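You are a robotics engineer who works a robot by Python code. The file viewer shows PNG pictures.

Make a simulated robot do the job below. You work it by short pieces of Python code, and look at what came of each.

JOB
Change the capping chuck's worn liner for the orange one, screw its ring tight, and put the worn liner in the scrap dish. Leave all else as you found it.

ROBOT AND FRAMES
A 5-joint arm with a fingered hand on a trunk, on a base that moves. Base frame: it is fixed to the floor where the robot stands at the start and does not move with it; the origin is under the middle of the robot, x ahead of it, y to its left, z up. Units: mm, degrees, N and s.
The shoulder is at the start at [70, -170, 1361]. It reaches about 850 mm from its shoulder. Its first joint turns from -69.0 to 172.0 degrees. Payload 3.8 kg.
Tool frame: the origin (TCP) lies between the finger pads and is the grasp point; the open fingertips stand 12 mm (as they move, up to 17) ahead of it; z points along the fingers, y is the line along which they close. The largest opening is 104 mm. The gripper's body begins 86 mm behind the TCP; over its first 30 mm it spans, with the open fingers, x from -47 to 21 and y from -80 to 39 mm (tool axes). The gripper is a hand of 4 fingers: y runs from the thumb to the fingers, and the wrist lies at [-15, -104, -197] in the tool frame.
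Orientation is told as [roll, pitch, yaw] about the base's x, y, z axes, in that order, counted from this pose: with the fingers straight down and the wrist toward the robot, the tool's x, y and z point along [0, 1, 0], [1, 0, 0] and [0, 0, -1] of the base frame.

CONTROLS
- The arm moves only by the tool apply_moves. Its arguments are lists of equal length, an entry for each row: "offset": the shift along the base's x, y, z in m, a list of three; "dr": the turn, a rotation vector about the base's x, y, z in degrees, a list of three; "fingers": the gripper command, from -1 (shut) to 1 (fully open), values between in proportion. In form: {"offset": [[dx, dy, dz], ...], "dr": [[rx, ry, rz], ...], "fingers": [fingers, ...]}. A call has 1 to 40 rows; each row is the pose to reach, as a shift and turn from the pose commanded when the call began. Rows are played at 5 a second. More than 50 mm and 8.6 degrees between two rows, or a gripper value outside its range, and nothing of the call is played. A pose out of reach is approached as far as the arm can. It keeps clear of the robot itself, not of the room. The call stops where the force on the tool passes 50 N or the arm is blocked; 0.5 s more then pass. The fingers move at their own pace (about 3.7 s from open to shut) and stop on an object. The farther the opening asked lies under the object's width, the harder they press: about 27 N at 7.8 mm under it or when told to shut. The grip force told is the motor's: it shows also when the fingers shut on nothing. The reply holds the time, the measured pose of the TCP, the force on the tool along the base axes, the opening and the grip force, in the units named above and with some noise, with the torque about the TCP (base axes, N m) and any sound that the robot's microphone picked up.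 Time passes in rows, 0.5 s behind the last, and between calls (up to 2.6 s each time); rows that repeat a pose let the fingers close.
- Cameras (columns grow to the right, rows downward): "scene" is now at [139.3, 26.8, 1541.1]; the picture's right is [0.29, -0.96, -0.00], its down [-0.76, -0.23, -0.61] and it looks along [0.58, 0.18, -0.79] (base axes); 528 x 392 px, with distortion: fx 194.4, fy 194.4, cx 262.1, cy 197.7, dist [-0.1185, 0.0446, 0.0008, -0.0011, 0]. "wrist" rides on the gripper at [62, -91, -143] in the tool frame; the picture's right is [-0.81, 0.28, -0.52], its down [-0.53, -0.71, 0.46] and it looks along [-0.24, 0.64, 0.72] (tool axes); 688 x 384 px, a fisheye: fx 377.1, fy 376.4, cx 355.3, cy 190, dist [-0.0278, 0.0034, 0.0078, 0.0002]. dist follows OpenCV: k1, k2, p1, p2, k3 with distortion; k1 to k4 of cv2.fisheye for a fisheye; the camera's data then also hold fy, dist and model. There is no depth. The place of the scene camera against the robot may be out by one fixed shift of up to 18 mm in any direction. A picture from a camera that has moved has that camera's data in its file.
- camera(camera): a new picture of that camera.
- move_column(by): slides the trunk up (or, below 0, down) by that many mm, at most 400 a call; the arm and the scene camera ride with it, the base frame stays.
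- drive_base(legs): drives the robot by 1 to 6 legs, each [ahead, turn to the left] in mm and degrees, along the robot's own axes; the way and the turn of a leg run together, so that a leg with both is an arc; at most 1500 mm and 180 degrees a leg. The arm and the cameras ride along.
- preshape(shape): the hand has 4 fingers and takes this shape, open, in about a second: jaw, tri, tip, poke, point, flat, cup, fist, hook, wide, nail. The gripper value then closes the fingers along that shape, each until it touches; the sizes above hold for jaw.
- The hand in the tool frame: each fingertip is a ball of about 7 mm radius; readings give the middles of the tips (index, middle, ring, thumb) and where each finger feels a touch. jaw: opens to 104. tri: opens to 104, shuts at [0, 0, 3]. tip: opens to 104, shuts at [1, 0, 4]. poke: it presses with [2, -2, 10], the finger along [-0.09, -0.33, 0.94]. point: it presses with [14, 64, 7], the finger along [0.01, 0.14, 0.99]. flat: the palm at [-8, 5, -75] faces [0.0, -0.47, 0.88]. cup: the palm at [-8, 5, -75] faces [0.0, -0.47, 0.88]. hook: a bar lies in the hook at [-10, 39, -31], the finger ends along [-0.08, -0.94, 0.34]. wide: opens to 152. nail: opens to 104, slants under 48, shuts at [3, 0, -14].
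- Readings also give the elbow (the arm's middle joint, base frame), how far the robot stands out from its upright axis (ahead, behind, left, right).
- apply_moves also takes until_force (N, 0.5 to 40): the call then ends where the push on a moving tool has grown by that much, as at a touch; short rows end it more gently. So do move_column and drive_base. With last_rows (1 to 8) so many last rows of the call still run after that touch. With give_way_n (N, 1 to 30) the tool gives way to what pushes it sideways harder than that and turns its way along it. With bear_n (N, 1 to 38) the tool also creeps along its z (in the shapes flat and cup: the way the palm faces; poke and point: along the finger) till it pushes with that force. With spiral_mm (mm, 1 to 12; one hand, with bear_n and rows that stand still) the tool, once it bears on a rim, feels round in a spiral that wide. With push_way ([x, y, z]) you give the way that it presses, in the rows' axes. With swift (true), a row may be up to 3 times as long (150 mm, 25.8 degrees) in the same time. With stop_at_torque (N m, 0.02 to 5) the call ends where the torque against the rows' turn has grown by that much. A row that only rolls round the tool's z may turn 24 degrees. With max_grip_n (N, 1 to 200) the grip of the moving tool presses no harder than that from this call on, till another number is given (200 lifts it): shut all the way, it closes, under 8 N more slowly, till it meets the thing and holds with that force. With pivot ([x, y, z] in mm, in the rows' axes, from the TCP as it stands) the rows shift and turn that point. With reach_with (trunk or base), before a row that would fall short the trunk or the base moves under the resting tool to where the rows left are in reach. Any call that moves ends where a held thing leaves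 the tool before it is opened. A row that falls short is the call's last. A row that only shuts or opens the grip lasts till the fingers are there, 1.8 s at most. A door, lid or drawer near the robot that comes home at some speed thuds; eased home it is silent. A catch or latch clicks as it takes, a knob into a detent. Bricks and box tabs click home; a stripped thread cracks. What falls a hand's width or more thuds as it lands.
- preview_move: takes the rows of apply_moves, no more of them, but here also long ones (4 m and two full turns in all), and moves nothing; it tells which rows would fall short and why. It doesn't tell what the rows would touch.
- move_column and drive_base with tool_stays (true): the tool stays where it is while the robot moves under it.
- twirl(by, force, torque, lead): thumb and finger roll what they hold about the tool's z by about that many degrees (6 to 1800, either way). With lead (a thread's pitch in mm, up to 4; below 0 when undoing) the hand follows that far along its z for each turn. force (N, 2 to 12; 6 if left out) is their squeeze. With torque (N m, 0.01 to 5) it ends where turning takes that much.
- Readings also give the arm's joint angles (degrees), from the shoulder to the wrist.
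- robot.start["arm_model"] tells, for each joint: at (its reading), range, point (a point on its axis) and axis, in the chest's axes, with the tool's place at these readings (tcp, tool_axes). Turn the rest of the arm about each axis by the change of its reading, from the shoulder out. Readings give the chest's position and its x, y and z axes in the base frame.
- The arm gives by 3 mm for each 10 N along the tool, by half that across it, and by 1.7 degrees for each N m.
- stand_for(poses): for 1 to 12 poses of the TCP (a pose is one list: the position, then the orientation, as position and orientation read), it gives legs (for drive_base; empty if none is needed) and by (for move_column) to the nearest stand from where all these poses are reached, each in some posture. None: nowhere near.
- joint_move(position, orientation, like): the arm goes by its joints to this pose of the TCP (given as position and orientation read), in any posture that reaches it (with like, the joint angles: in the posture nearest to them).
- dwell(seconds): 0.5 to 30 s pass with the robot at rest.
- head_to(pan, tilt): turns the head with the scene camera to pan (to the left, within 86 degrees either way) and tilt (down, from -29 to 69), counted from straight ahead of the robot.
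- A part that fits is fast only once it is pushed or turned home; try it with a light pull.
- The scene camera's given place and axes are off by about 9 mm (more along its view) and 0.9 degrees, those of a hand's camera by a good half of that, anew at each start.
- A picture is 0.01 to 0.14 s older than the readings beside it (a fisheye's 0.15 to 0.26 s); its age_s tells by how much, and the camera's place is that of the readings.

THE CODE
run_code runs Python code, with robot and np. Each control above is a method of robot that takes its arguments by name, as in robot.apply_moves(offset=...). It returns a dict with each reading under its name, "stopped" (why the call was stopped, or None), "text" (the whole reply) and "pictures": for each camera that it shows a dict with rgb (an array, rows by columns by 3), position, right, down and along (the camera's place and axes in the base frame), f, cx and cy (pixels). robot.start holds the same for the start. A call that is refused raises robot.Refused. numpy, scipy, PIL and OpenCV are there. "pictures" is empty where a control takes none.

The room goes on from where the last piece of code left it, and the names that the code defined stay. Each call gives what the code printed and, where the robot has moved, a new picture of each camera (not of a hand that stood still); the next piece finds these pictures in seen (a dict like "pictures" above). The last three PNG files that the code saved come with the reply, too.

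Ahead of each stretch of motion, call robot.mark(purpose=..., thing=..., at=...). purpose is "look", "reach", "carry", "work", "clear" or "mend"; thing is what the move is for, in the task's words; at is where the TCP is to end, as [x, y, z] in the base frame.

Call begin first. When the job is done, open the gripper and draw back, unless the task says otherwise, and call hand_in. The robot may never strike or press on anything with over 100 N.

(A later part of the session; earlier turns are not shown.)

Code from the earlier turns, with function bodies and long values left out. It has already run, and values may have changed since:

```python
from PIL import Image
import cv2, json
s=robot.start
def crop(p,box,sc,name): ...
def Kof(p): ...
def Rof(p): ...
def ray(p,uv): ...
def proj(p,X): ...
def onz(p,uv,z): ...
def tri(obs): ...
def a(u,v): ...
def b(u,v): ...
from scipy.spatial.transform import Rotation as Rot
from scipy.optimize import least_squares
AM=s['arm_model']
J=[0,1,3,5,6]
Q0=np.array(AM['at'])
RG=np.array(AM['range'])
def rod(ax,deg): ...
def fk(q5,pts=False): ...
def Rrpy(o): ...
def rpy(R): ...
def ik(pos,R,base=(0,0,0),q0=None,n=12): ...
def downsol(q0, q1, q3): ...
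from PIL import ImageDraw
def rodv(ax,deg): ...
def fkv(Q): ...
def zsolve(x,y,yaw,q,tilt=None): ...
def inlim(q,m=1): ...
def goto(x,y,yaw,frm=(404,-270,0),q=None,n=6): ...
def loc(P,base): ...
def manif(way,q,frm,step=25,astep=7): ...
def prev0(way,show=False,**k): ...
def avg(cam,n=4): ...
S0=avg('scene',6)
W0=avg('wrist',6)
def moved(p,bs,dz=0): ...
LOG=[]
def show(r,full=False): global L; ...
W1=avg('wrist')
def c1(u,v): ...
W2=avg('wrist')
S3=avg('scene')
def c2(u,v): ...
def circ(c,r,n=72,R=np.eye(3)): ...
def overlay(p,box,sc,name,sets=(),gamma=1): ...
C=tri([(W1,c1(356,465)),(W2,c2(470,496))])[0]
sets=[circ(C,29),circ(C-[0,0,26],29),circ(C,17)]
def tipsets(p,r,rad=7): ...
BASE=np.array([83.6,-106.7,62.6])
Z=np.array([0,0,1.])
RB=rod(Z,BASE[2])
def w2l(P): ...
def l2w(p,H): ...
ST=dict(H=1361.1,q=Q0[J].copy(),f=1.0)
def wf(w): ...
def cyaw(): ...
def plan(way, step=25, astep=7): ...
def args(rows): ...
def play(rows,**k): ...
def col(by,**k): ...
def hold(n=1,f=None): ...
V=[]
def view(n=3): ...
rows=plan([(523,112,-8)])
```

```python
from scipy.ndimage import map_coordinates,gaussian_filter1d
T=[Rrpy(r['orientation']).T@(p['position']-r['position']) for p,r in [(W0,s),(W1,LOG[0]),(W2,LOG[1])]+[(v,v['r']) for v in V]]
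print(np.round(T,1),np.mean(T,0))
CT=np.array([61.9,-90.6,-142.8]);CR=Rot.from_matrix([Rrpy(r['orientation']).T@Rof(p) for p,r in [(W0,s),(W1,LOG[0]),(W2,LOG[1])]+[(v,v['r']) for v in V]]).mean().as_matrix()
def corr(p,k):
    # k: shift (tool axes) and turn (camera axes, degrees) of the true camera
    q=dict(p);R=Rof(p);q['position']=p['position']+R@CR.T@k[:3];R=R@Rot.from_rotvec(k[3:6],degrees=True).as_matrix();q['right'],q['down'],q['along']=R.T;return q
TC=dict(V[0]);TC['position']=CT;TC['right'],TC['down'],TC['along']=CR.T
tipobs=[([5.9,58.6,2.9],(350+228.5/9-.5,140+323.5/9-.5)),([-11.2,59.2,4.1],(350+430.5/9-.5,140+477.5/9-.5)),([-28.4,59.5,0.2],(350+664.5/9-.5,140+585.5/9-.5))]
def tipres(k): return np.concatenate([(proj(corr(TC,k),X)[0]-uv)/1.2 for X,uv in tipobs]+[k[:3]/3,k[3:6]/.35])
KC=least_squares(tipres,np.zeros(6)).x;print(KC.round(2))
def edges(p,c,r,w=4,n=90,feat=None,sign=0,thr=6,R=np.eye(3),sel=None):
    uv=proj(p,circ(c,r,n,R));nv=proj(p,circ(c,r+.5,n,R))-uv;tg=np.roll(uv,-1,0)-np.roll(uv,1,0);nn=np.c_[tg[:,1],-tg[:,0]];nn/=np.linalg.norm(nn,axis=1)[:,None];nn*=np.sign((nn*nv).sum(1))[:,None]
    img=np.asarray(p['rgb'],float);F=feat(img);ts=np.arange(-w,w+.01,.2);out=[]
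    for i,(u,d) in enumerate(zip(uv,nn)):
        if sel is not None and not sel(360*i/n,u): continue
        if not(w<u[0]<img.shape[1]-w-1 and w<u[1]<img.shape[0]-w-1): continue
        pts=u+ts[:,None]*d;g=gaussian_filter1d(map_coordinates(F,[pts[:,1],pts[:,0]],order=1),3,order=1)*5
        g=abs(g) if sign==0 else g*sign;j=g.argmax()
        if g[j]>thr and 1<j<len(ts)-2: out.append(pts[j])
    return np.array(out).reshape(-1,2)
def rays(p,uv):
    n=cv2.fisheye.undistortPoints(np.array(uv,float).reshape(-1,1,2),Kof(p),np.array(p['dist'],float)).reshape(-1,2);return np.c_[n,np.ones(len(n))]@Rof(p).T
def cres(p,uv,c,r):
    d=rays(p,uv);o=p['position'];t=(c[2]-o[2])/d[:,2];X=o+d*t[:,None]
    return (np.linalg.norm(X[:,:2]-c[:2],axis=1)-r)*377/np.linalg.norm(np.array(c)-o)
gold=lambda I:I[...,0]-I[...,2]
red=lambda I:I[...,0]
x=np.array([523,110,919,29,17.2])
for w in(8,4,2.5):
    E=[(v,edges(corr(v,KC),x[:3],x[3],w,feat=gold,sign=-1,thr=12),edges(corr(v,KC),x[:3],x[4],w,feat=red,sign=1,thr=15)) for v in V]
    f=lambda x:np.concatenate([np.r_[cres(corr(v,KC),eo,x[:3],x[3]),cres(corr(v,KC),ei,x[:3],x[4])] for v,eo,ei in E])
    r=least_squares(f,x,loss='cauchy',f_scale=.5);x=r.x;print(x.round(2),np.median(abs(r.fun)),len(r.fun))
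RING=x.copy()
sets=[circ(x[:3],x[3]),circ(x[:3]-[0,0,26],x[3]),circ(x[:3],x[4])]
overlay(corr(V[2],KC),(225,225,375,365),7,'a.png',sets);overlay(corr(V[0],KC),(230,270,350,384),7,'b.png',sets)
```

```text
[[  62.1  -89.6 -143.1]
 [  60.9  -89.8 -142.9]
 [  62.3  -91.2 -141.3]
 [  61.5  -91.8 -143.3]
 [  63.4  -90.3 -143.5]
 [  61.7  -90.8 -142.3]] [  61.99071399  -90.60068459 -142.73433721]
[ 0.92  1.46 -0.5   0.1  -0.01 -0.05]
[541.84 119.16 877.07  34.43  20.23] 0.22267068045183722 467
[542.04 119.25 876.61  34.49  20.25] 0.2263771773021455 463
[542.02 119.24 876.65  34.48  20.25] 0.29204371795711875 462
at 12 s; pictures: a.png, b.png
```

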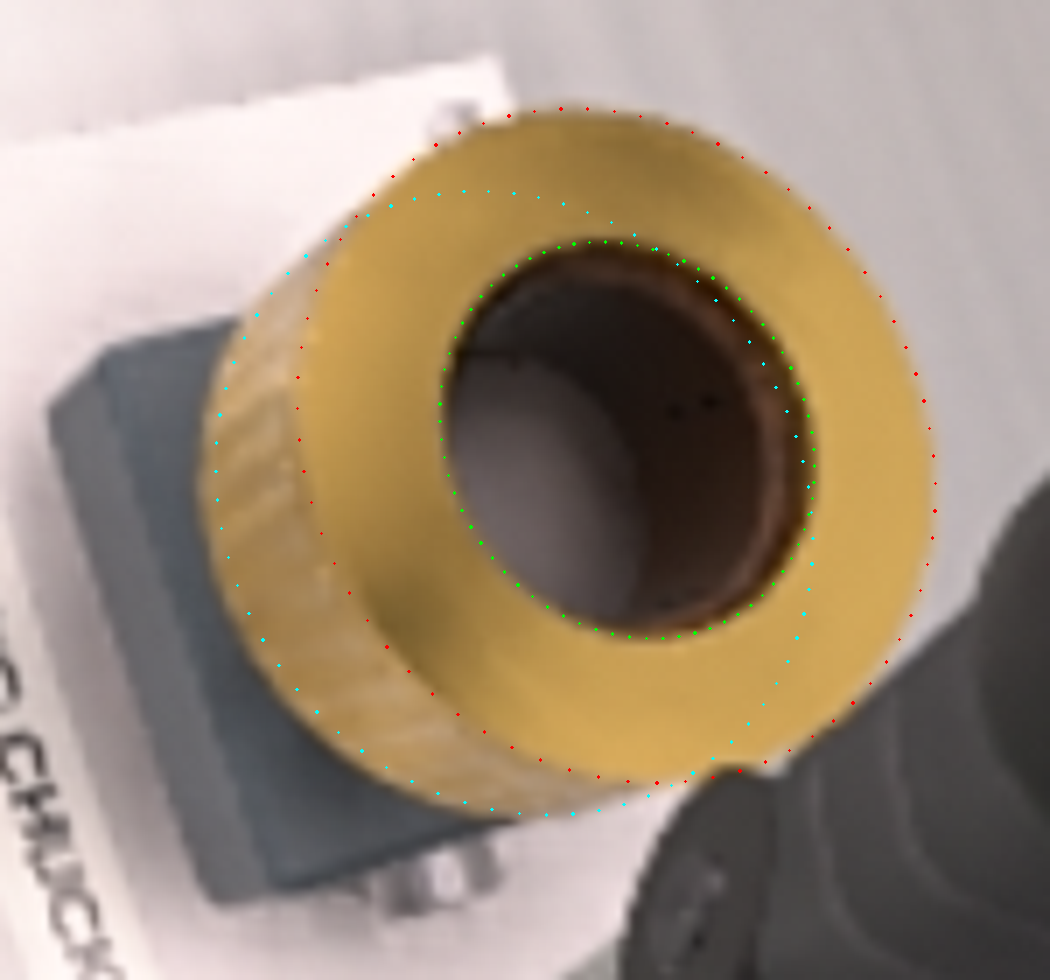

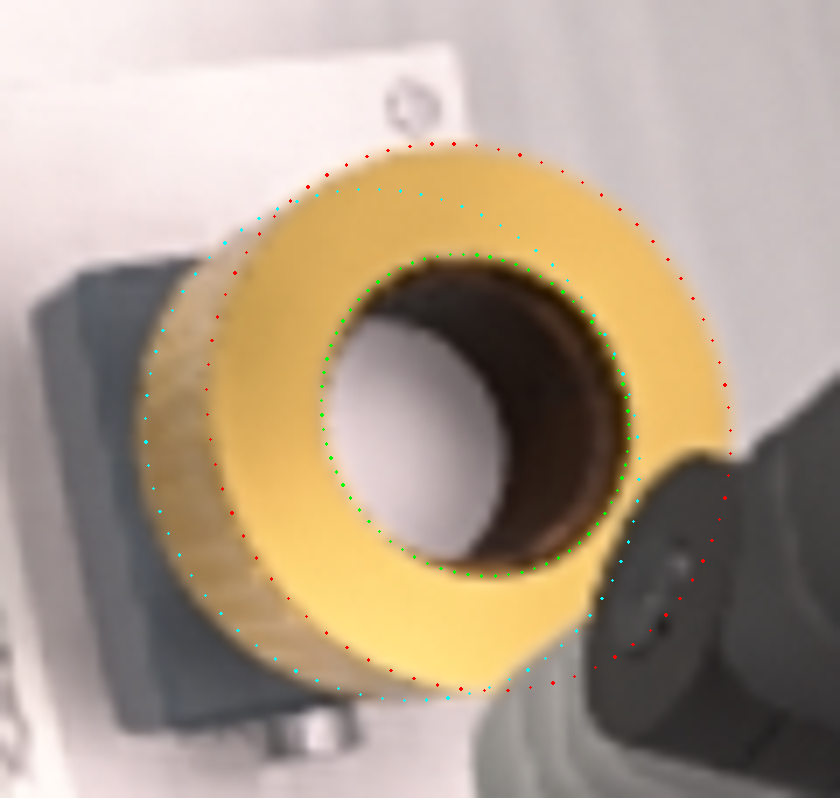

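```python
p=view(4);print(p['position'],V[2]['position'],p['age_s'],V[2]['age_s'])
def fitring(views,x,fix=None,ws=(8,4,2.5)):
    x=np.array(x,float);fr=[i for i in range(5) if fix is None or i not in fix]
    for w in ws:
        E=[(corr(v,KC),edges(corr(v,KC),x[:3],x[3],w,feat=gold,sign=-1,thr=12),edges(corr(v,KC),x[:3],x[4],w,feat=red,sign=1,thr=15)) for v in views]
        def f(y):
            z=x.copy();z[fr]=y;return np.concatenate([np.r_[cres(v,eo,z[:3],z[3]),cres(v,ei,z[:3],z[4])] for v,eo,ei in E])
        r=least_squares(f,x[fr],loss='cauchy',f_scale=.5);x[fr]=r.x
    return x.round(2),round(np.median(abs(r.fun)),2),len(r.fun)
for v in [W1,W2]+V:
    print(v['position'].round(1),fitring([v],[524,111,918,29,17.05],fix=[3]))
S4=avg('scene')
overlay(S4,(215,165,285,245),10,'a.png',tipsets(S4,L))
overlay(S0,(370,220,450,300),10,'b.png',tipsets(S0,s))
```

```text
view 3
[ 420.7   72.9 1101.1] [ 420.7   72.9 1101.1] 0.211 0.211
[ 514.9    3.2 1170.8] (array([525.44, 109.66, 925.47,  29.  ,  17.01]), np.float64(0.18), 171)
[ 413.9   78.7 1170.2] (array([523.94, 117.02, 919.69,  29.  ,  17.04]), np.float64(0.13), 149)
[ 412.3   75.6 1171.4] (array([521.73, 112.44, 922.94,  29.  ,  16.99]), np.float64(0.12), 144)
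[ 420.6   72.4 1151.9] (array([522.1 , 111.97, 921.94,  29.  ,  17.05]), np.float64(0.11), 160)
[ 420.7   72.9 1101.1] (array([523.06, 112.32, 911.84,  29.  ,  17.02]), np.float64(0.15), 159)
[ 420.7   72.9 1101.1] (array([523.05, 112.32, 911.83,  29.  ,  17.03]), np.float64(0.13), 158)
at 12 s; pictures: a.png, b.png
```

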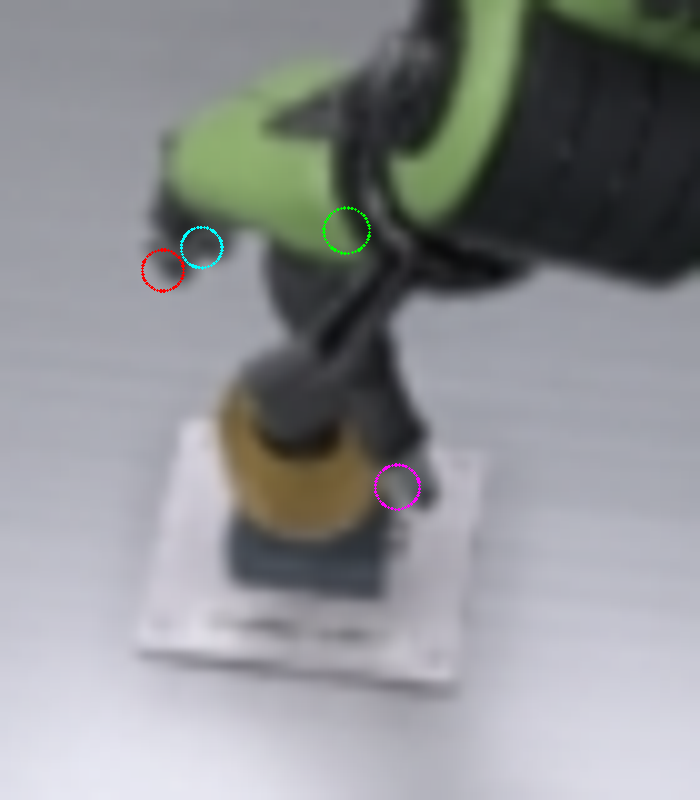

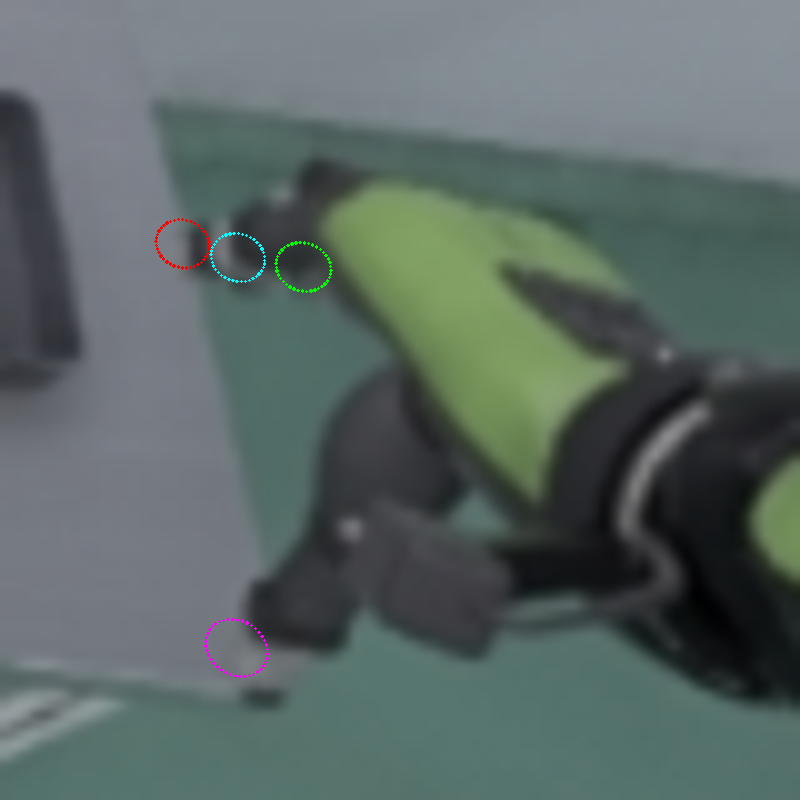

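```python
play(hold(1,wf(80)));view()
print(fitring([V[0],V[1],V[4]],[522,112,921,29,17.05]))
```

```text
time_s: 12.7 | position: [523.7, 110.3, 959.3] | orientation: [0.1, 0.1, 54.9] | wrist_force: [0.1, -0.4, -0.2] | mean force: [-0.04, -0.01, -0.14] | moment: [-0.01, -0.01, 0.01] | gripper_width: 80.6 | finger_force: 0.1 | shape: tri | fingertips: [[8.2, 47.0, 4.2], [-8.8, 47.0, 4.2], [-25.0, -6.9, -55.8], [0.8, -48.5, 3.1]] | joint angles: [-57.2, 129.8, 0.0, 135.4, 0.0, -51.4, 136.2] | joints allow a turn about the tool's z of: [0.0, 0.0] | robot x, y, heading: [83.1, -109.4, 62.7] | chest position: [83.9, -107.0, 1312.7]
  cmd [523. 112. 960.] [ 0.   0.  54.6] [-57.4 130.4 135.5 -51.8 137. ]
view 4
(array([522.2 , 112.28, 921.95,  28.98,  17.  ]), np.float64(0.3), 450)
at 13 s; pictures: scene, wrist
```

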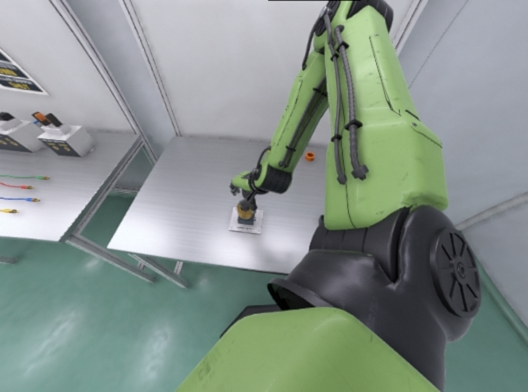

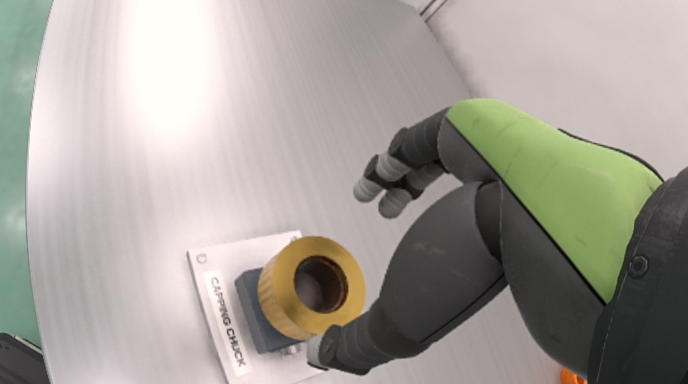

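```python
RING=np.array([522.2,112.3,922,29,17.])
def tool(p):
    R=Rof(p)@CR.T;return p['position']-R@CT,R
for v in V: print(tool(v)[0].round(1),rpy(tool(v)[1]).round(2))
col(-45.5)
robot.mark(purpose='work',thing="the capping chuck's ring",at=[522,112,914])
rows=plan([(522,112.8,-8)]);rows[0]['f']=wf(66)
rows+=[dict(rows[0],f=wf(46))]*2
play(rows);view()
print(fitring([V[-1]],RING,fix=[3],ws=(4,2.5)),tool(V[-1])[0])
overlay(corr(V[-1],KC),(240,170,420,340),6,'a.png',[circ(RING[:3],29),circ(RING[:3]-[0,0,24],29)]+tipsets(V[-1],L))
```

```text
[ 509.   127.6 1028.7] [-0.00e+00 -4.00e-02  6.26e+01]
[ 523.1  110.8 1008.9] [1.100e-01 4.000e-02 5.481e+01]
[523.4 111.3 958.2] [-0.    0.07 54.89]
[523.4 111.3 958.2] [-0.    0.07 54.89]
[522.8 111.5 959.8] [4.000e-02 9.000e-02 5.477e+01]
time_s: 13.9 | position: [522.7, 111.2, 915.3] | orientation: [0.0, 0.0, 54.9] | wrist_force: [0.3, 0.5, -0.1] | moment: [-0.02, 0.01, -0.01] | gripper_width: 80.6 | finger_force: 0.0 | shape: tri | fingertips: [[8.2, 47.0, 4.2], [-8.9, 46.7, 3.8], [-25.0, -6.9, -55.8], [0.8, -48.5, 3.1]] | joint angles: [-57.2, 129.8, 0.0, 135.6, 0.0, -51.6, 136.2] | robot x, y, heading: [83.1, -109.4, 62.7] | chest position: [82.8, -106.9, 1265.9]
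  cmd [523.  112.  914.5] 1266.5 [-718.0, 222.0]
time_s: 15.5 | position: [522.6, 111.3, 914.2] | orientation: [0.0, 0.1, 54.8] | wrist_force: [0.5, -0.2, 2.8] | mean force: [-0.29, 0.63, 0.42] | moment: [-0.01, 0.0, -0.05] | gripper_width: 48.0 | finger_force: 9.6 | shape: tri | fingertips: [[9.4, 33.4, 4.0], [-9.1, 35.0, 3.4], [-25.7, -5.4, -63.6], [0.1, -33.2, 3.0]] | touch: [[8.0, 28.2, 3.6], [-7.6, 28.8, 4.5], -, [-0.7, -27.1, 3.1]] | joint angles: [-57.4, 130.5, 0.0, 135.6, 0.0, -51.7, 137.0] | joints allow a turn about the tool's z of: [0.0, 0.0] | robot x, y, heading: [83.1, -109.4, 62.7] | chest position: [82.9, -106.9, 1265.9]
  cmd [522.  112.8 914.9] [ 0.   0.  54.6] [-57.4 130.9 135.6 -51.9 137.5]
view 5
(array([523.07, 110.3 , 920.92,  29.  ,  16.97]), np.float64(0.17), 84) [522.07391259 110.7941415  914.17705191]
at 15 s; pictures: scene, wrist, a.png
```

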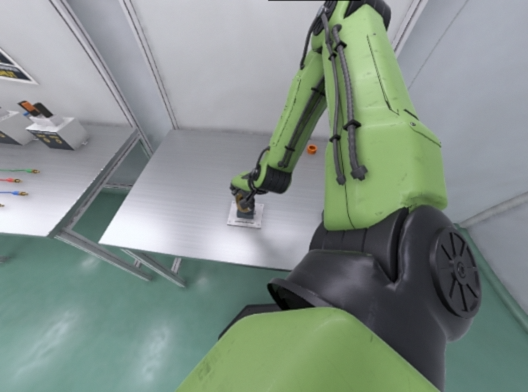

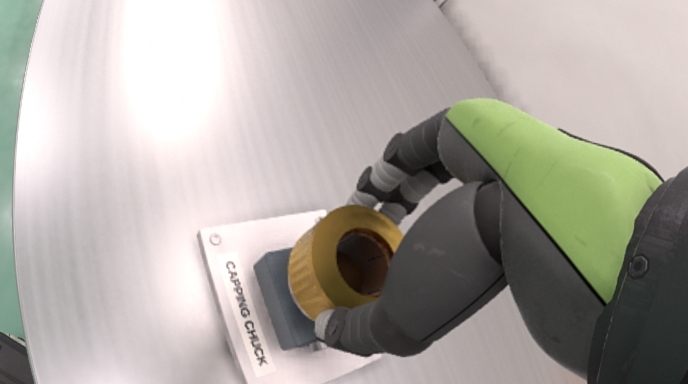

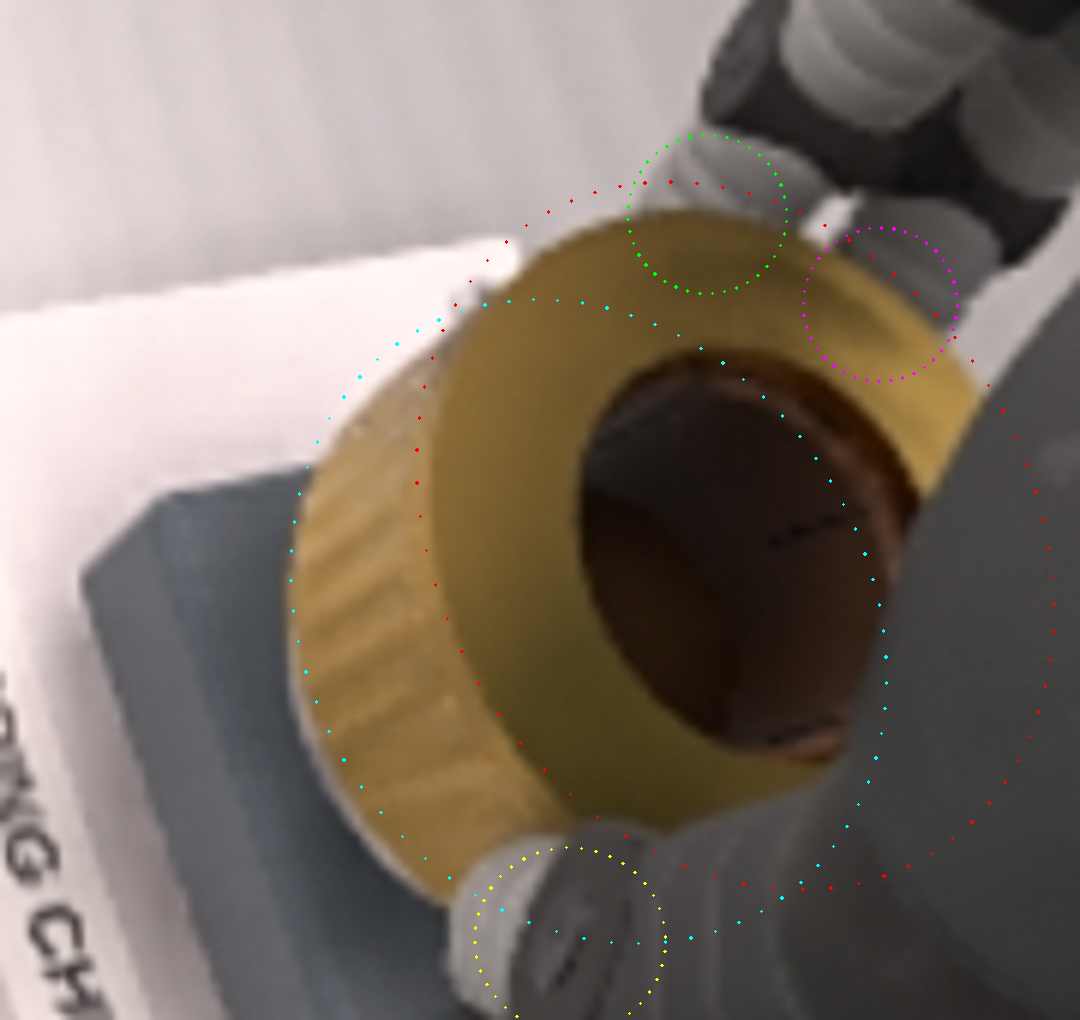

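```python
def ikw(P,yaw,q,H=None,wt=1.,wp=10.,wy=10.,R=None,pt=np.zeros(3)):
    # joints that put tool point pt at P with this yaw and the least tilt
    H=ST['H'] if H is None else H
    pl=np.r_[w2l(P),P[2]-H];Rl=Rrpy([0,0,yaw]) if R is None else RB.T@R
    def f(q):
        p,Rt=fk(q);e=Rot.from_matrix(Rt@Rl.T).as_rotvec(degrees=True);return np.r_[wp*(p+Rt@pt-pl),wt*e[:2],wy*e[2]]
    r=least_squares(f,np.clip(q,RG[J,0]+1.01,RG[J,1]-1.01),bounds=(RG[J,0]+1,RG[J,1]-1));p,Rt=fk(r.x)
    return dict(p=l2w(p,H),R=Rot.from_matrix(RB@Rt).as_matrix(),q=r.x,f=ST['f'])
q=ST['q']
for yaw in range(-14,91,6):
    w=ikw(ST['p'],yaw,q);q=w['q'];z=zsolve(*w2l(ST['p']),yaw,q)[1]+ST['H']
    print(yaw,w['p'].round(1),rpy(w['R']).round(1),q.round(),round(z,1))
```

```text
-14 [522.  112.8 914.9] [ 1.1 -1.7 48.6] [-60. 134. 137. -58. 146.] 897.9
-8 [522.  112.8 914.9] [ 0.   0.  54.6] [-57. 131. 136. -52. 137.] 914.9
-2 [522.  112.8 914.9] [-0.2  1.3 60.6] [-55. 127. 134. -46. 129.] 921.2
4 [522.  112.8 914.9] [ 0.1  1.9 66.6] [-53. 124. 133. -40. 121.] 922.0
10 [522.  112.8 914.9] [ 0.5  1.7 72.6] [-52. 120. 131. -34. 112.] 920.1
16 [522.  112.8 914.9] [ 0.5  0.9 78.6] [-50. 117. 129. -29. 104.] 917.2
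22 [522.  112.8 914.9] [-0.2 -0.2 84.6] [-49. 114. 128. -24.  96.] 914.5
28 [522.  112.8 914.9] [-1.8 -1.1 90.6] [-48. 112. 127. -20.  89.] 912.6
34 [522.  112.8 914.9] [-4.  -1.6 96.6] [-48. 111. 127. -18.  83.] 911.7
40 [522.  112.9 914.9] [ -6.6  -1.4 102.7] [-48. 111. 126. -15.  76.] 912.0
46 [522.  112.9 914.8] [ -9.3  -0.8 108.6] [-48. 112. 126. -14.  70.] 913.5
52 [521.9 113.  914.8] [-12.3   0.3 114.5] [-48. 112. 126. -12.  64.] 916.2
58 [521.9 113.  914.7] [-15.5   1.9 120.2] [-48. 113. 126. -12.  58.] 919.8
64 [521.9 113.1 914.7] [-18.8   4.2 125.8] [-49. 114. 127. -13.  52.] 924.3
70 [521.9 113.  914.7] [-22.    6.9 131.1] [-49. 116. 127. -14.  46.] 929.5
76 [521.9 113.  914.7] [-24.9  10.  136.2] [-50. 117. 128. -15.  41.] 935.0
82 [521.9 113.  914.7] [-27.5  13.4 141.1] [-50. 118. 129. -16.  35.] 940.7
88 [521.9 113.  914.7] [-29.8  16.9 145.9] [-51. 120. 130. -18.  29.] 946.0
at 15 s; pictures: none, as the robot has not moved
```

```python
WP=np.array([10,10,1.])
for zt in(912,913.5):
    q=ST['q']
    for yaw in range(-14,75,8):
        w=ikw([522,112.8,zt],yaw,zsolve(*w2l(ST['p']),yaw,q)[0],wp=WP);q=w['q']
        print(yaw,w['p'].round(1),rpy(w['R']).round(1),q.round())
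```

```text
-14 [522.  112.8 911.8] [ 0.9 -1.3 48.6] [-60. 135. 136. -58. 147.]
-6 [522.  112.8 912.2] [-0.3  0.9 56.6] [-57. 131. 135. -50. 136.]
2 [522.  112.8 912.5] [-0.1  2.3 64.6] [-55. 126. 133. -41. 124.]
10 [522.  112.8 912.9] [ 0.6  2.4 72.6] [-52. 121. 130. -33. 113.]
18 [522.  112.8 912.9] [ 0.8  1.5 80.6] [-50. 117. 128. -26. 103.]
26 [522.  112.8 912.4] [ 0.3  0.4 88.6] [-49. 114. 126. -19.  94.]
34 [522.  112.8 911.8] [-0.1 -0.1 96.6] [-49. 114. 124. -12.  87.]
42 [522.  112.8 912.3] [-1.000e-01  2.000e-01  1.046e+02] [-49. 115. 121.  -4.  82.]
50 [522.  112.8 913.6] [ -1.    1.2 112.6] [-50. 118. 119.   1.  77.]
58 [522.  112.8 914.6] [ -2.2   2.7 120.5] [-50. 121. 117.   6.  72.]
66 [522.  112.8 915.1] [ -3.2   4.3 128.5] [-51. 124. 115.  10.  67.]
74 [522.  112.8 915.2] [ -3.7   6.  136.4] [-52. 128. 114.  14.  62.]
-14 [522.  112.8 913.3] [ 1.  -1.5 48.6] [-60. 134. 137. -58. 146.]
-6 [522.  112.8 913.6] [-0.2  0.7 56.6] [-57. 130. 135. -50. 135.]
2 [522.  112.8 914. ] [-0.   2.  64.6] [-54. 125. 133. -41. 124.]
10 [522.  112.8 914.2] [ 0.6  2.  72.6] [-52. 120. 131. -34. 113.]
18 [522.  112.8 914.1] [ 0.6  1.  80.6] [-50. 116. 129. -26. 102.]
26 [522.  112.8 913.3] [-0.1 -0.1 88.6] [-49. 113. 127. -20.  93.]
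34 [522.  112.8 912.2] [-0.5 -0.6 96.6] [-49. 113. 124. -13.  86.]
42 [522.  112.8 912.7] [  0.2  -0.4 104.6] [-49. 114. 121.  -4.  81.]
50 [522.  112.8 914.3] [ -0.6   0.6 112.6] [-49. 117. 118.   2.  77.]
58 [522.  112.8 915.5] [ -1.9   2.1 120.6] [-50. 120. 117.   6.  72.]
66 [522.  112.8 916.2] [ -3.    3.7 128.5] [-51. 124. 115.  10.  67.]
74 [522.  112.8 916.4] [ -3.5   5.4 136.4] [-52. 127. 114.  14.  62.]
at 15 s; pictures: none, as the robot has not moved
```

```python
def arc(P,yaws,f,q=None,pt=np.zeros(3),wz=.8,lead=0):
    q=ST['q'] if q is None else q;out=[]
    for y in yaws:
        w=ikw(np.array(P,float)+[0,0,lead*(y-yaws[0])/360],y,zsolve(*w2l(P),y,q)[0],wp=np.array([10,10,wz]),pt=pt);q=w['q'];w['f']=f;out.append(w)
    return out
AX=np.array([522.3,112.6,914.3])
play(hold(2,-1)+arc(AX,[-6,-4,-2,0],-1),stop_at_torque=1.6);view()
```

```text
time_s: 17.2 | position: [522.4, 111.4, 914.4] | orientation: [0.3, 1.1, 62.6] | wrist_force: [-1.4, 3.2, -0.5] | moment: [0.19, -0.08, -0.06] | gripper_width: 44.7 | finger_force: 26.7 | shape: tri | fingertips: [[9.4, 33.4, 4.0], [-10.6, 33.1, 3.3], [-25.0, -3.9, -65.6], [1.7, -33.1, 2.4]] | touch: [[7.8, 28.4, 4.4], [-9.4, 29.1, 3.1], -, [1.2, -28.4, 3.0]] | joint angles: [-54.1, 124.4, 0.0, 133.8, 0.0, -43.5, 124.6] | joints allow a turn about the tool's z of: [0.0, -10.0] | robot x, y, heading: [83.1, -109.4, 62.7] | chest position: [84.1, -106.1, 1266.6]
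  cmd [522.3 112.6 914.8] [-0.1  1.5 62.6] [-54.6 126.1 133.5 -43.6 126. ]
view 6
at 17 s; pictures: scene, wrist
```

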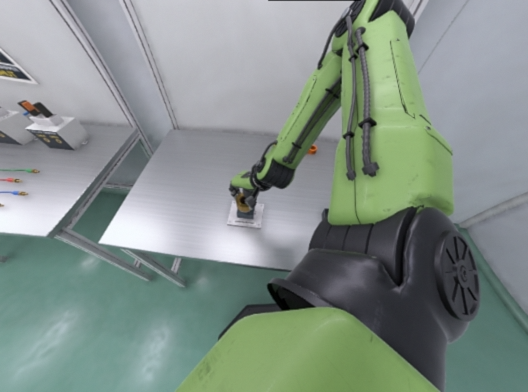

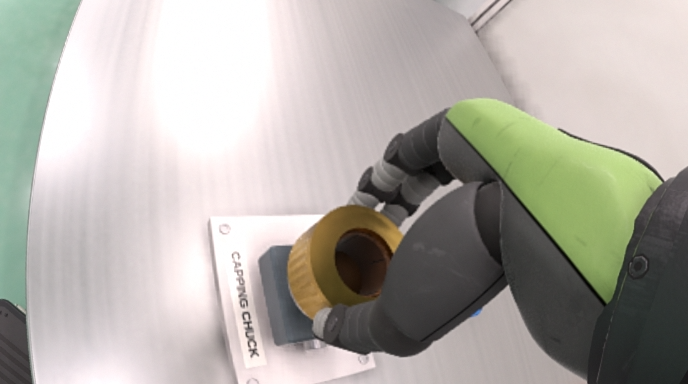

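```python
play(arc(AX,list(np.linspace(0,52,8)[1:]),-1),stop_at_torque=1.2);view()
def strip(ps,box,sc,name,gamma=.8):
    ims=[Image.fromarray((255*(np.asarray(p['rgb'])/255.)**gamma).astype(np.uint8)).crop(box) for p in ps];w,h=ims[0].size
    o=Image.new('RGB',(w*sc*len(ims),h*sc))
    for i,m in enumerate(ims): o.paste(m.resize((w*sc,h*sc),Image.BICUBIC),(i*w*sc,0))
    o.save(name)
strip(V[5:8],(275,190,410,335),4,'a.png')
```

```text
time_s: 19.1 | position: [521.9, 111.3, 914.6] | orientation: [-0.2, 0.3, 114.7] | wrist_force: [-0.8, -5.4, 4.2] | moment: [-0.09, 0.01, -0.08] | gripper_width: 44.2 | finger_force: 27.2 | shape: tri | fingertips: [[8.8, 31.2, 3.8], [-8.4, 31.9, 4.3], [-25.0, -3.9, -65.6], [-0.8, -34.6, 2.9]] | touch: [[7.9, 27.3, 3.9], [-8.0, 27.6, 4.2], -, [-2.3, -30.2, 2.0]] | joint angles: [-49.4, 117.3, 0.0, 117.4, 0.0, 4.5, 75.4] | joints allow a turn about the tool's z of: [0.0, 0.0] | robot x, y, heading: [83.1, -109.4, 62.7] | chest position: [84.0, -108.3, 1265.5]
  cmd [522.3 112.6 915.1] [ -0.5   0.4 114.6] [-49.4 117.3 117.5   4.1  75.3]
view 7
at 19 s; pictures: scene, wrist, a.png
```

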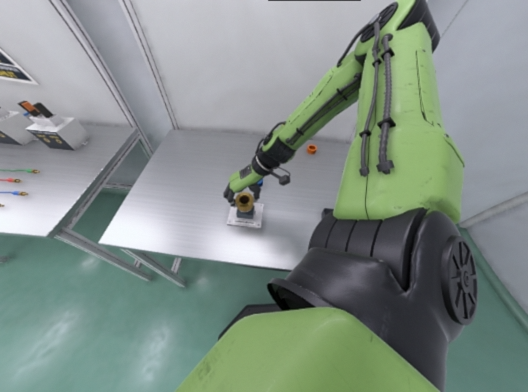

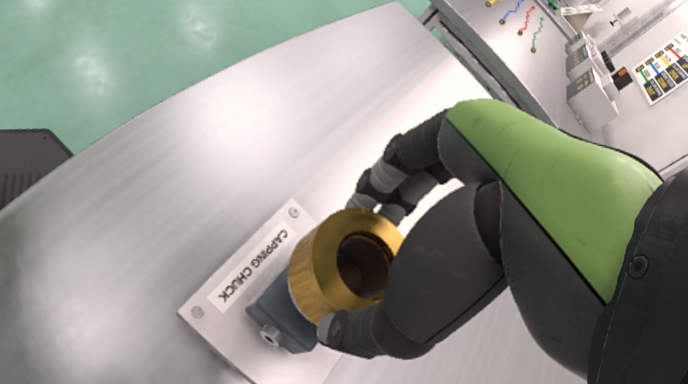

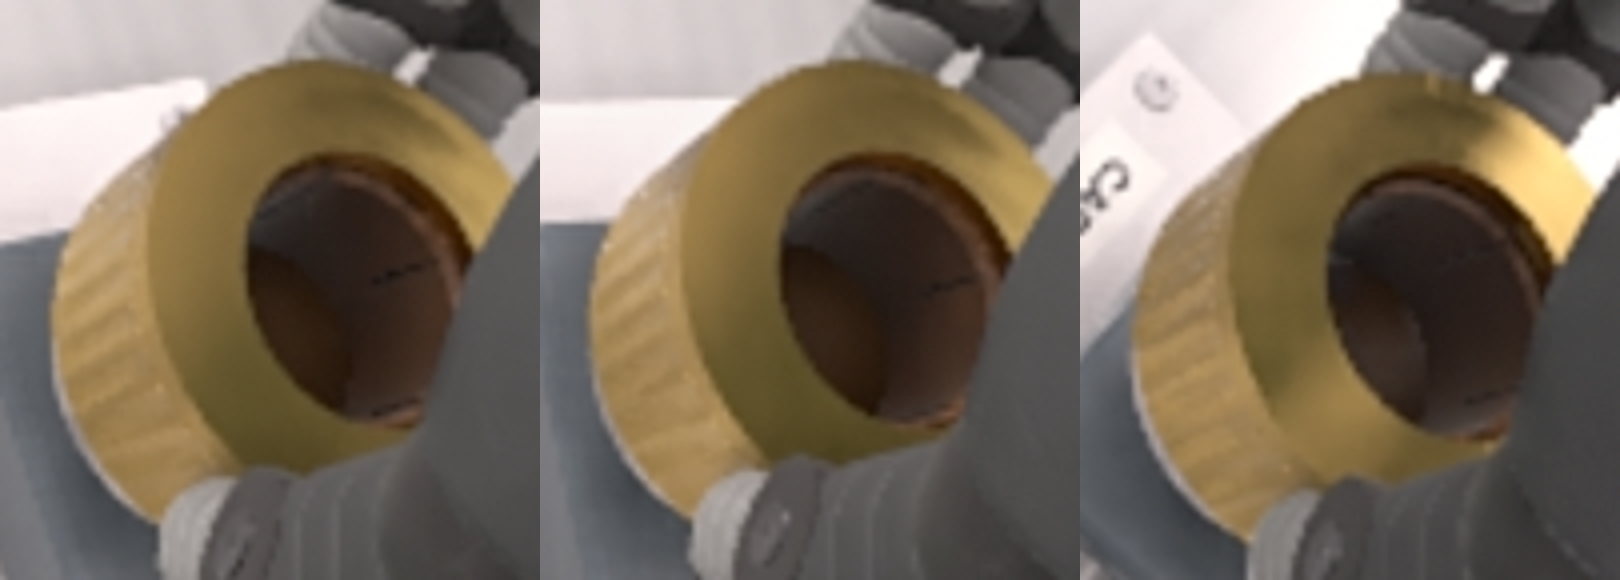

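```python
AX=np.array([522.3,111.8,914.3]);TURN=60
def brief(r):
    return {k:r.get(k) for k in('stopped','time_s','position','orientation','wrist_force','mean force','moment','gripper_width','finger_force','fingertips')}
def undo():
    global TURN
    fo,fg=wf(68),wf(42)
    back=arc(AX,list(np.linspace(cyaw(),-8,9)[1:]),fo)
    fw=arc(AX,list(np.linspace(-8,57,9)[1:-1]),fg,q=back[-1]['q'],lead=3)
    fw+=arc(AX+[0,0,4.5],[57],fg,q=fw[-1]['q'])
    r=play(hold(1,fo)+back+[dict(back[-1],f=fg)]+fw);TURN+=65
    view();print('turned',TURN,fitring([V[-1]],RING,fix=[3],ws=(6,4,2.5)));return r
print(fitring([V[-1]],RING,fix=[3],ws=(6,4,2.5)))
undo()
```

```text
(array([523.32, 110.44, 921.67,  29.  ,  16.91]), np.float64(0.18), 79)
time_s: 25.4 | position: [523.4, 110.7, 915.8] | orientation: [0.5, -0.7, 119.8] | wrist_force: [-0.3, 3.5, -10.9] | moment: [0.08, -0.02, -0.06] | gripper_width: 45.8 | finger_force: 16.1 | shape: tri | fingertips: [[9.0, 32.2, 3.5], [-8.8, 31.8, 4.2], [-25.7, -5.5, -66.5], [0.9, -34.5, 3.3]] | touch: [[8.0, 27.3, 4.1], [-7.2, 27.6, 4.2], -, [0.6, -28.1, 2.8]] | joint angles: [-49.4, 117.4, 0.0, 115.0, 0.0, 10.4, 71.8] | joints allow a turn about the tool's z of: [0.0, 0.0] | robot x, y, heading: [83.1, -109.4, 62.7] | chest position: [85.3, -105.4, 1265.2]
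  cmd [522.3 111.8 918.5] [  0.3  -0.2 119.6] [-49.3 118.  115.3  10.   72.4]
view 8
turned 125 (array([523.64, 110.75, 921.68,  29.  ,  17.03]), np.float64(0.13), 79)
at 25 s; pictures: scene, wrist
```

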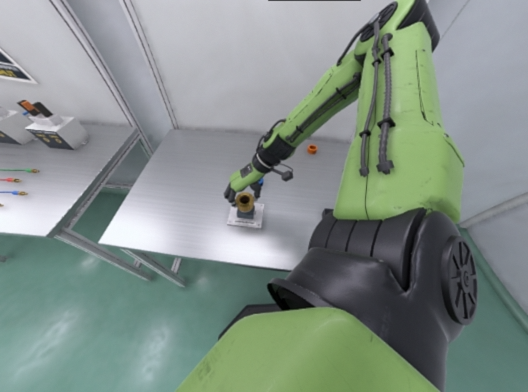

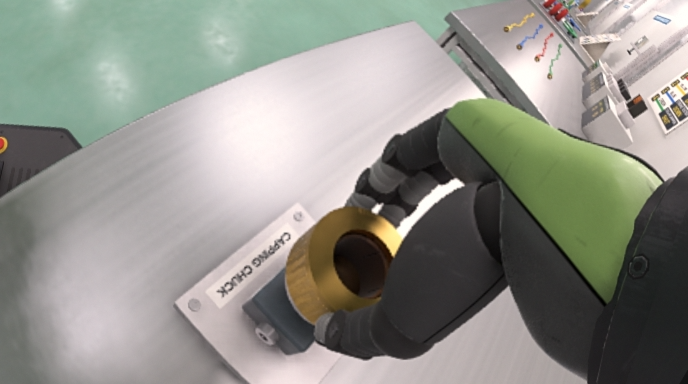

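```python
for i in range(4):
    r=undo()
    if r['stopped'] or r['wrist_force'][2]>-4.5 or abs(r['moment'][2])>.4 or 'sound' in r['text']: break
```

```text
time_s: 32.1 | position: [523.0, 110.1, 914.3] | orientation: [0.4, -0.3, 119.5] | wrist_force: [0.7, -1.5, -8.2] | moment: [-0.05, -0.03, -0.09] | gripper_width: 46.6 | finger_force: 18.5 | shape: tri | fingertips: [[9.0, 32.2, 3.5], [-8.7, 33.5, 4.2], [-24.6, -3.4, -66.6], [0.9, -34.5, 3.3]] | touch: [[6.9, 28.3, 4.0], [-6.9, 28.1, 4.2], -, [1.4, -28.8, 2.8]] | joint angles: [-49.5, 117.8, 0.0, 115.3, 0.0, 10.0, 72.3] | joints allow a turn about the tool's z of: [0.0, 0.0] | robot x, y, heading: [83.1, -109.4, 62.7] | chest position: [84.0, -107.7, 1264.1]
  cmd [522.3 111.8 918.5] [  0.3  -0.2 119.6] [-49.3 118.  115.3  10.   72.4]
view 9
turned 190 (array([524.04, 110.73, 921.5 ,  29.  ,  17.03]), np.float64(0.16), 78)
time_s: 38.9 | position: [524.0, 111.9, 915.0] | orientation: [0.2, -0.4, 119.8] | wrist_force: [1.3, 1.7, -11.7] | moment: [-0.01, -0.06, -0.06] | gripper_width: 45.2 | finger_force: 16.1 | shape: tri | fingertips: [[8.5, 30.4, 4.5], [-9.3, 32.7, 3.8], [-24.6, -3.4, -66.6], [0.0, -34.1, 2.9]] | touch: [[7.7, 27.0, 4.1], [-7.7, 28.6, 4.5], -, [0.5, -29.5, 3.1]] | joint angles: [-49.4, 117.7, 0.0, 115.2, 0.0, 10.1, 71.9] | joints allow a turn about the tool's z of: [0.0, 0.0] | robot x, y, heading: [83.1, -109.4, 62.7] | chest position: [84.9, -105.7, 1265.0]
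  cmd [522.3 111.8 918.5] [  0.3  -0.2 119.6] [-49.3 118.  115.3  10.   72.4]
view 10
turned 255 (array([522.42, 111.2 , 923.04,  29.  ,  17.  ]), np.float64(0.13), 77)
time_s: 45.7 | position: [522.9, 110.0, 915.5] | orientation: [0.3, -0.5, 119.7] | wrist_force: [-0.7, 0.7, -9.6] | moment: [-0.03, -0.02, -0.05] | gripper_width: 45.8 | finger_force: 15.2 | shape: tri | fingertips: [[9.2, 32.1, 4.1], [-8.5, 32.9, 5.3], [-25.1, -5.0, -66.1], [0.5, -33.5, 2.8]] | touch: [[8.8, 28.6, 4.2], [-8.2, 29.1, 4.1], -, [-0.2, -28.6, 3.3]] | joint angles: [-49.5, 117.6, 0.0, 115.2, 0.0, 10.0, 71.9] | joints allow a turn about the tool's z of: [0.0, 0.0] | robot x, y, heading: [83.1, -109.4, 62.7] | chest position: [84.7, -107.3, 1264.2]
  cmd [522.3 111.8 918.5] [  0.3  -0.2 119.6] [-49.3 118.  115.3  10.   72.4]
view 11
turned 320 (array([523.78, 110.7 , 922.33,  29.  ,  17.02]), np.float64(0.17), 75)
time_s: 53.0 | position: [523.0, 110.2, 915.5] | orientation: [0.4, -0.3, 119.7] | wrist_force: [-1.0, -1.0, -10.2] | moment: [0.06, 0.03, -0.03] | gripper_width: 46.5 | finger_force: 15.7 | shape: tri | fingertips: [[9.2, 32.1, 4.1], [-8.8, 32.5, 3.8], [-25.1, -5.0, -66.1], [0.5, -33.5, 2.8]] | touch: [[6.9, 28.5, 3.9], [-8.3, 27.9, 4.6], -, [-0.2, -28.4, 4.1]] | joint angles: [-49.5, 117.7, 0.0, 115.2, 0.0, 10.0, 72.0] | joints allow a turn about the tool's z of: [0.0, 0.0] | robot x, y, heading: [83.1, -109.4, 62.7] | chest position: [84.8, -107.0, 1264.4]
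  cmd [522.3 111.8 918.5] [  0.3  -0.2 119.6] [-49.3 118.  115.3  10.   72.4]
view 12
turned 385 (array([523.94, 110.63, 922.62,  29.  ,  17.  ]), np.float64(0.13), 79)
at 53 s; pictures: scene, wrist
```

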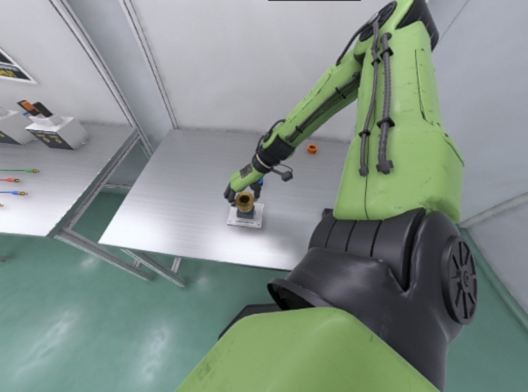

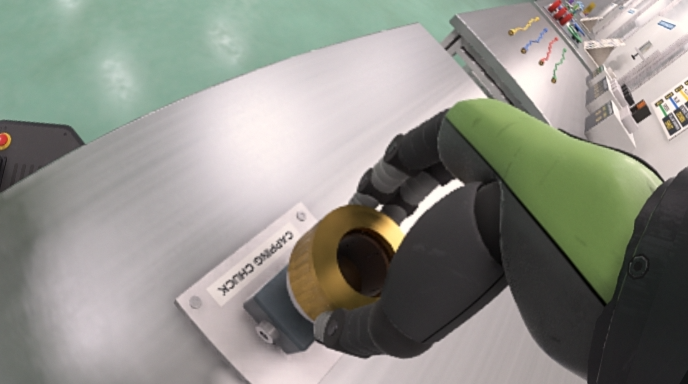

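```python
strip([V[8],V[10],V[12]],(275,190,410,335),4,'a.png',.6)
```

```text
at 53 s; pictures: a.png
```

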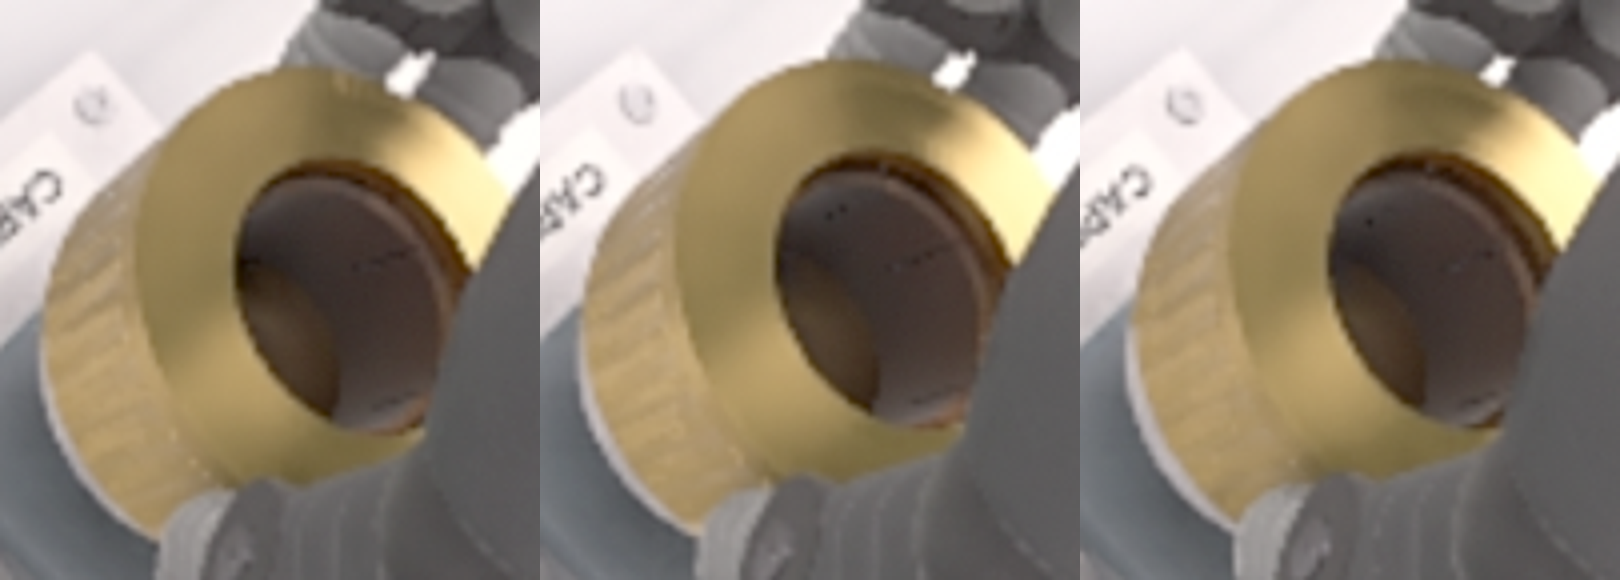

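```python
AX=np.array([522.5,111.7,914.3])
for i in range(4):
    r=undo()
    if r['stopped'] or r['wrist_force'][2]>-4.5 or abs(r['moment'][2])>.4 or 'sound' in r['text']: break
```

```text
time_s: 60.1 | position: [523.1, 111.0, 915.9] | orientation: [0.5, -0.3, 119.5] | wrist_force: [1.3, 2.8, -6.8] | moment: [0.04, -0.02, -0.05] | gripper_width: 45.9 | finger_force: 15.0 | shape: tri | fingertips: [[9.2, 32.1, 4.1], [-8.6, 31.3, 4.2], [-25.1, -5.0, -66.1], [0.5, -33.5, 2.8]] | touch: [[7.4, 26.8, 3.1], [-8.1, 27.2, 4.3], -, [0.1, -29.4, 2.8]] | joint angles: [-49.5, 117.9, 0.0, 115.1, 0.0, 10.2, 72.4] | joints allow a turn about the tool's z of: [0.0, 0.0] | robot x, y, heading: [83.1, -109.4, 62.7] | chest position: [85.0, -106.9, 1264.1]
  cmd [522.5 111.7 918.4] [  0.3  -0.2 119.6] [-49.4 118.  115.2  10.1  72.4]
view 13
turned 450 (array([524.21, 110.4 , 923.2 ,  29.  ,  17.06]), np.float64(0.14), 72)
time_s: 66.4 | position: [523.3, 110.9, 915.6] | orientation: [0.4, -0.5, 119.5] | wrist_force: [1.2, -1.1, -9.5] | moment: [0.03, 0.04, -0.03] | gripper_width: 45.9 | finger_force: 17.9 | shape: tri | fingertips: [[9.2, 32.1, 4.1], [-8.6, 31.3, 4.2], [-25.1, -5.0, -66.1], [0.5, -33.5, 2.8]] | touch: [[8.8, 27.8, 4.1], [-8.3, 28.5, 4.0], -, [1.1, -28.8, 3.0]] | joint angles: [-49.4, 117.6, 0.0, 115.1, 0.0, 10.3, 72.1] | joints allow a turn about the tool's z of: [0.0, 0.0] | robot x, y, heading: [83.1, -109.4, 62.7] | chest position: [86.2, -106.1, 1264.8]
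  cmd [522.5 111.7 918.4] [  0.3  -0.2 119.6] [-49.4 118.  115.2  10.1  72.4]
view 14
turned 515 (array([523.4 , 110.68, 923.43,  29.  ,  16.98]), np.float64(0.2), 70)
time_s: 72.9 | position: [523.6, 111.4, 915.5] | orientation: [0.3, -0.2, 119.8] | wrist_force: [0.7, 4.2, -11.6] | moment: [0.03, 0.0, -0.07] | gripper_width: 45.7 | finger_force: 15.7 | shape: tri | fingertips: [[9.2, 32.1, 4.1], [-9.6, 32.0, 5.5], [-25.8, -5.7, -66.3], [-0.4, -33.9, 3.1]] | touch: [[8.3, 28.3, 4.1], [-7.8, 26.8, 5.0], -, [1.4, -30.2, 3.1]] | joint angles: [-49.5, 117.7, 0.0, 115.1, 0.0, 10.2, 71.9] | joints allow a turn about the tool's z of: [0.0, 0.0] | robot x, y, heading: [83.1, -109.4, 62.7] | chest position: [85.6, -104.9, 1265.1]
  cmd [522.5 111.7 918.4] [  0.3  -0.2 119.6] [-49.4 118.  115.2  10.1  72.4]
view 15
turned 580 (array([524.3 , 110.41, 925.02,  29.  ,  17.01]), np.float64(0.16), 76)
time_s: 79.0 | position: [523.0, 110.9, 915.6] | orientation: [0.5, -0.2, 119.9] | wrist_force: [1.0, -0.9, -9.4] | moment: [-0.02, -0.04, -0.03] | gripper_width: 46.7 | finger_force: 19.1 | shape: tri | fingertips: [[9.2, 32.1, 4.1], [-8.5, 32.1, 4.8], [-26.0, -5.0, -66.0], [-0.4, -33.9, 3.1]] | touch: [[6.7, 27.6, 3.8], [-7.8, 27.6, 4.1], -, [1.3, -29.2, 3.1]] | joint angles: [-49.5, 117.9, 0.0, 115.0, 0.0, 10.4, 72.1] | joints allow a turn about the tool's z of: [0.0, 0.0] | robot x, y, heading: [83.1, -109.4, 62.7] | chest position: [83.8, -106.1, 1264.4]
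  cmd [522.5 111.7 918.4] [  0.3  -0.2 119.6] [-49.4 118.  115.2  10.1  72.4]
view 16
turned 645 (array([524.05, 110.69, 925.23,  29.  ,  16.97]), np.float64(0.18), 73)
at 79 s; pictures: scene, wrist
```

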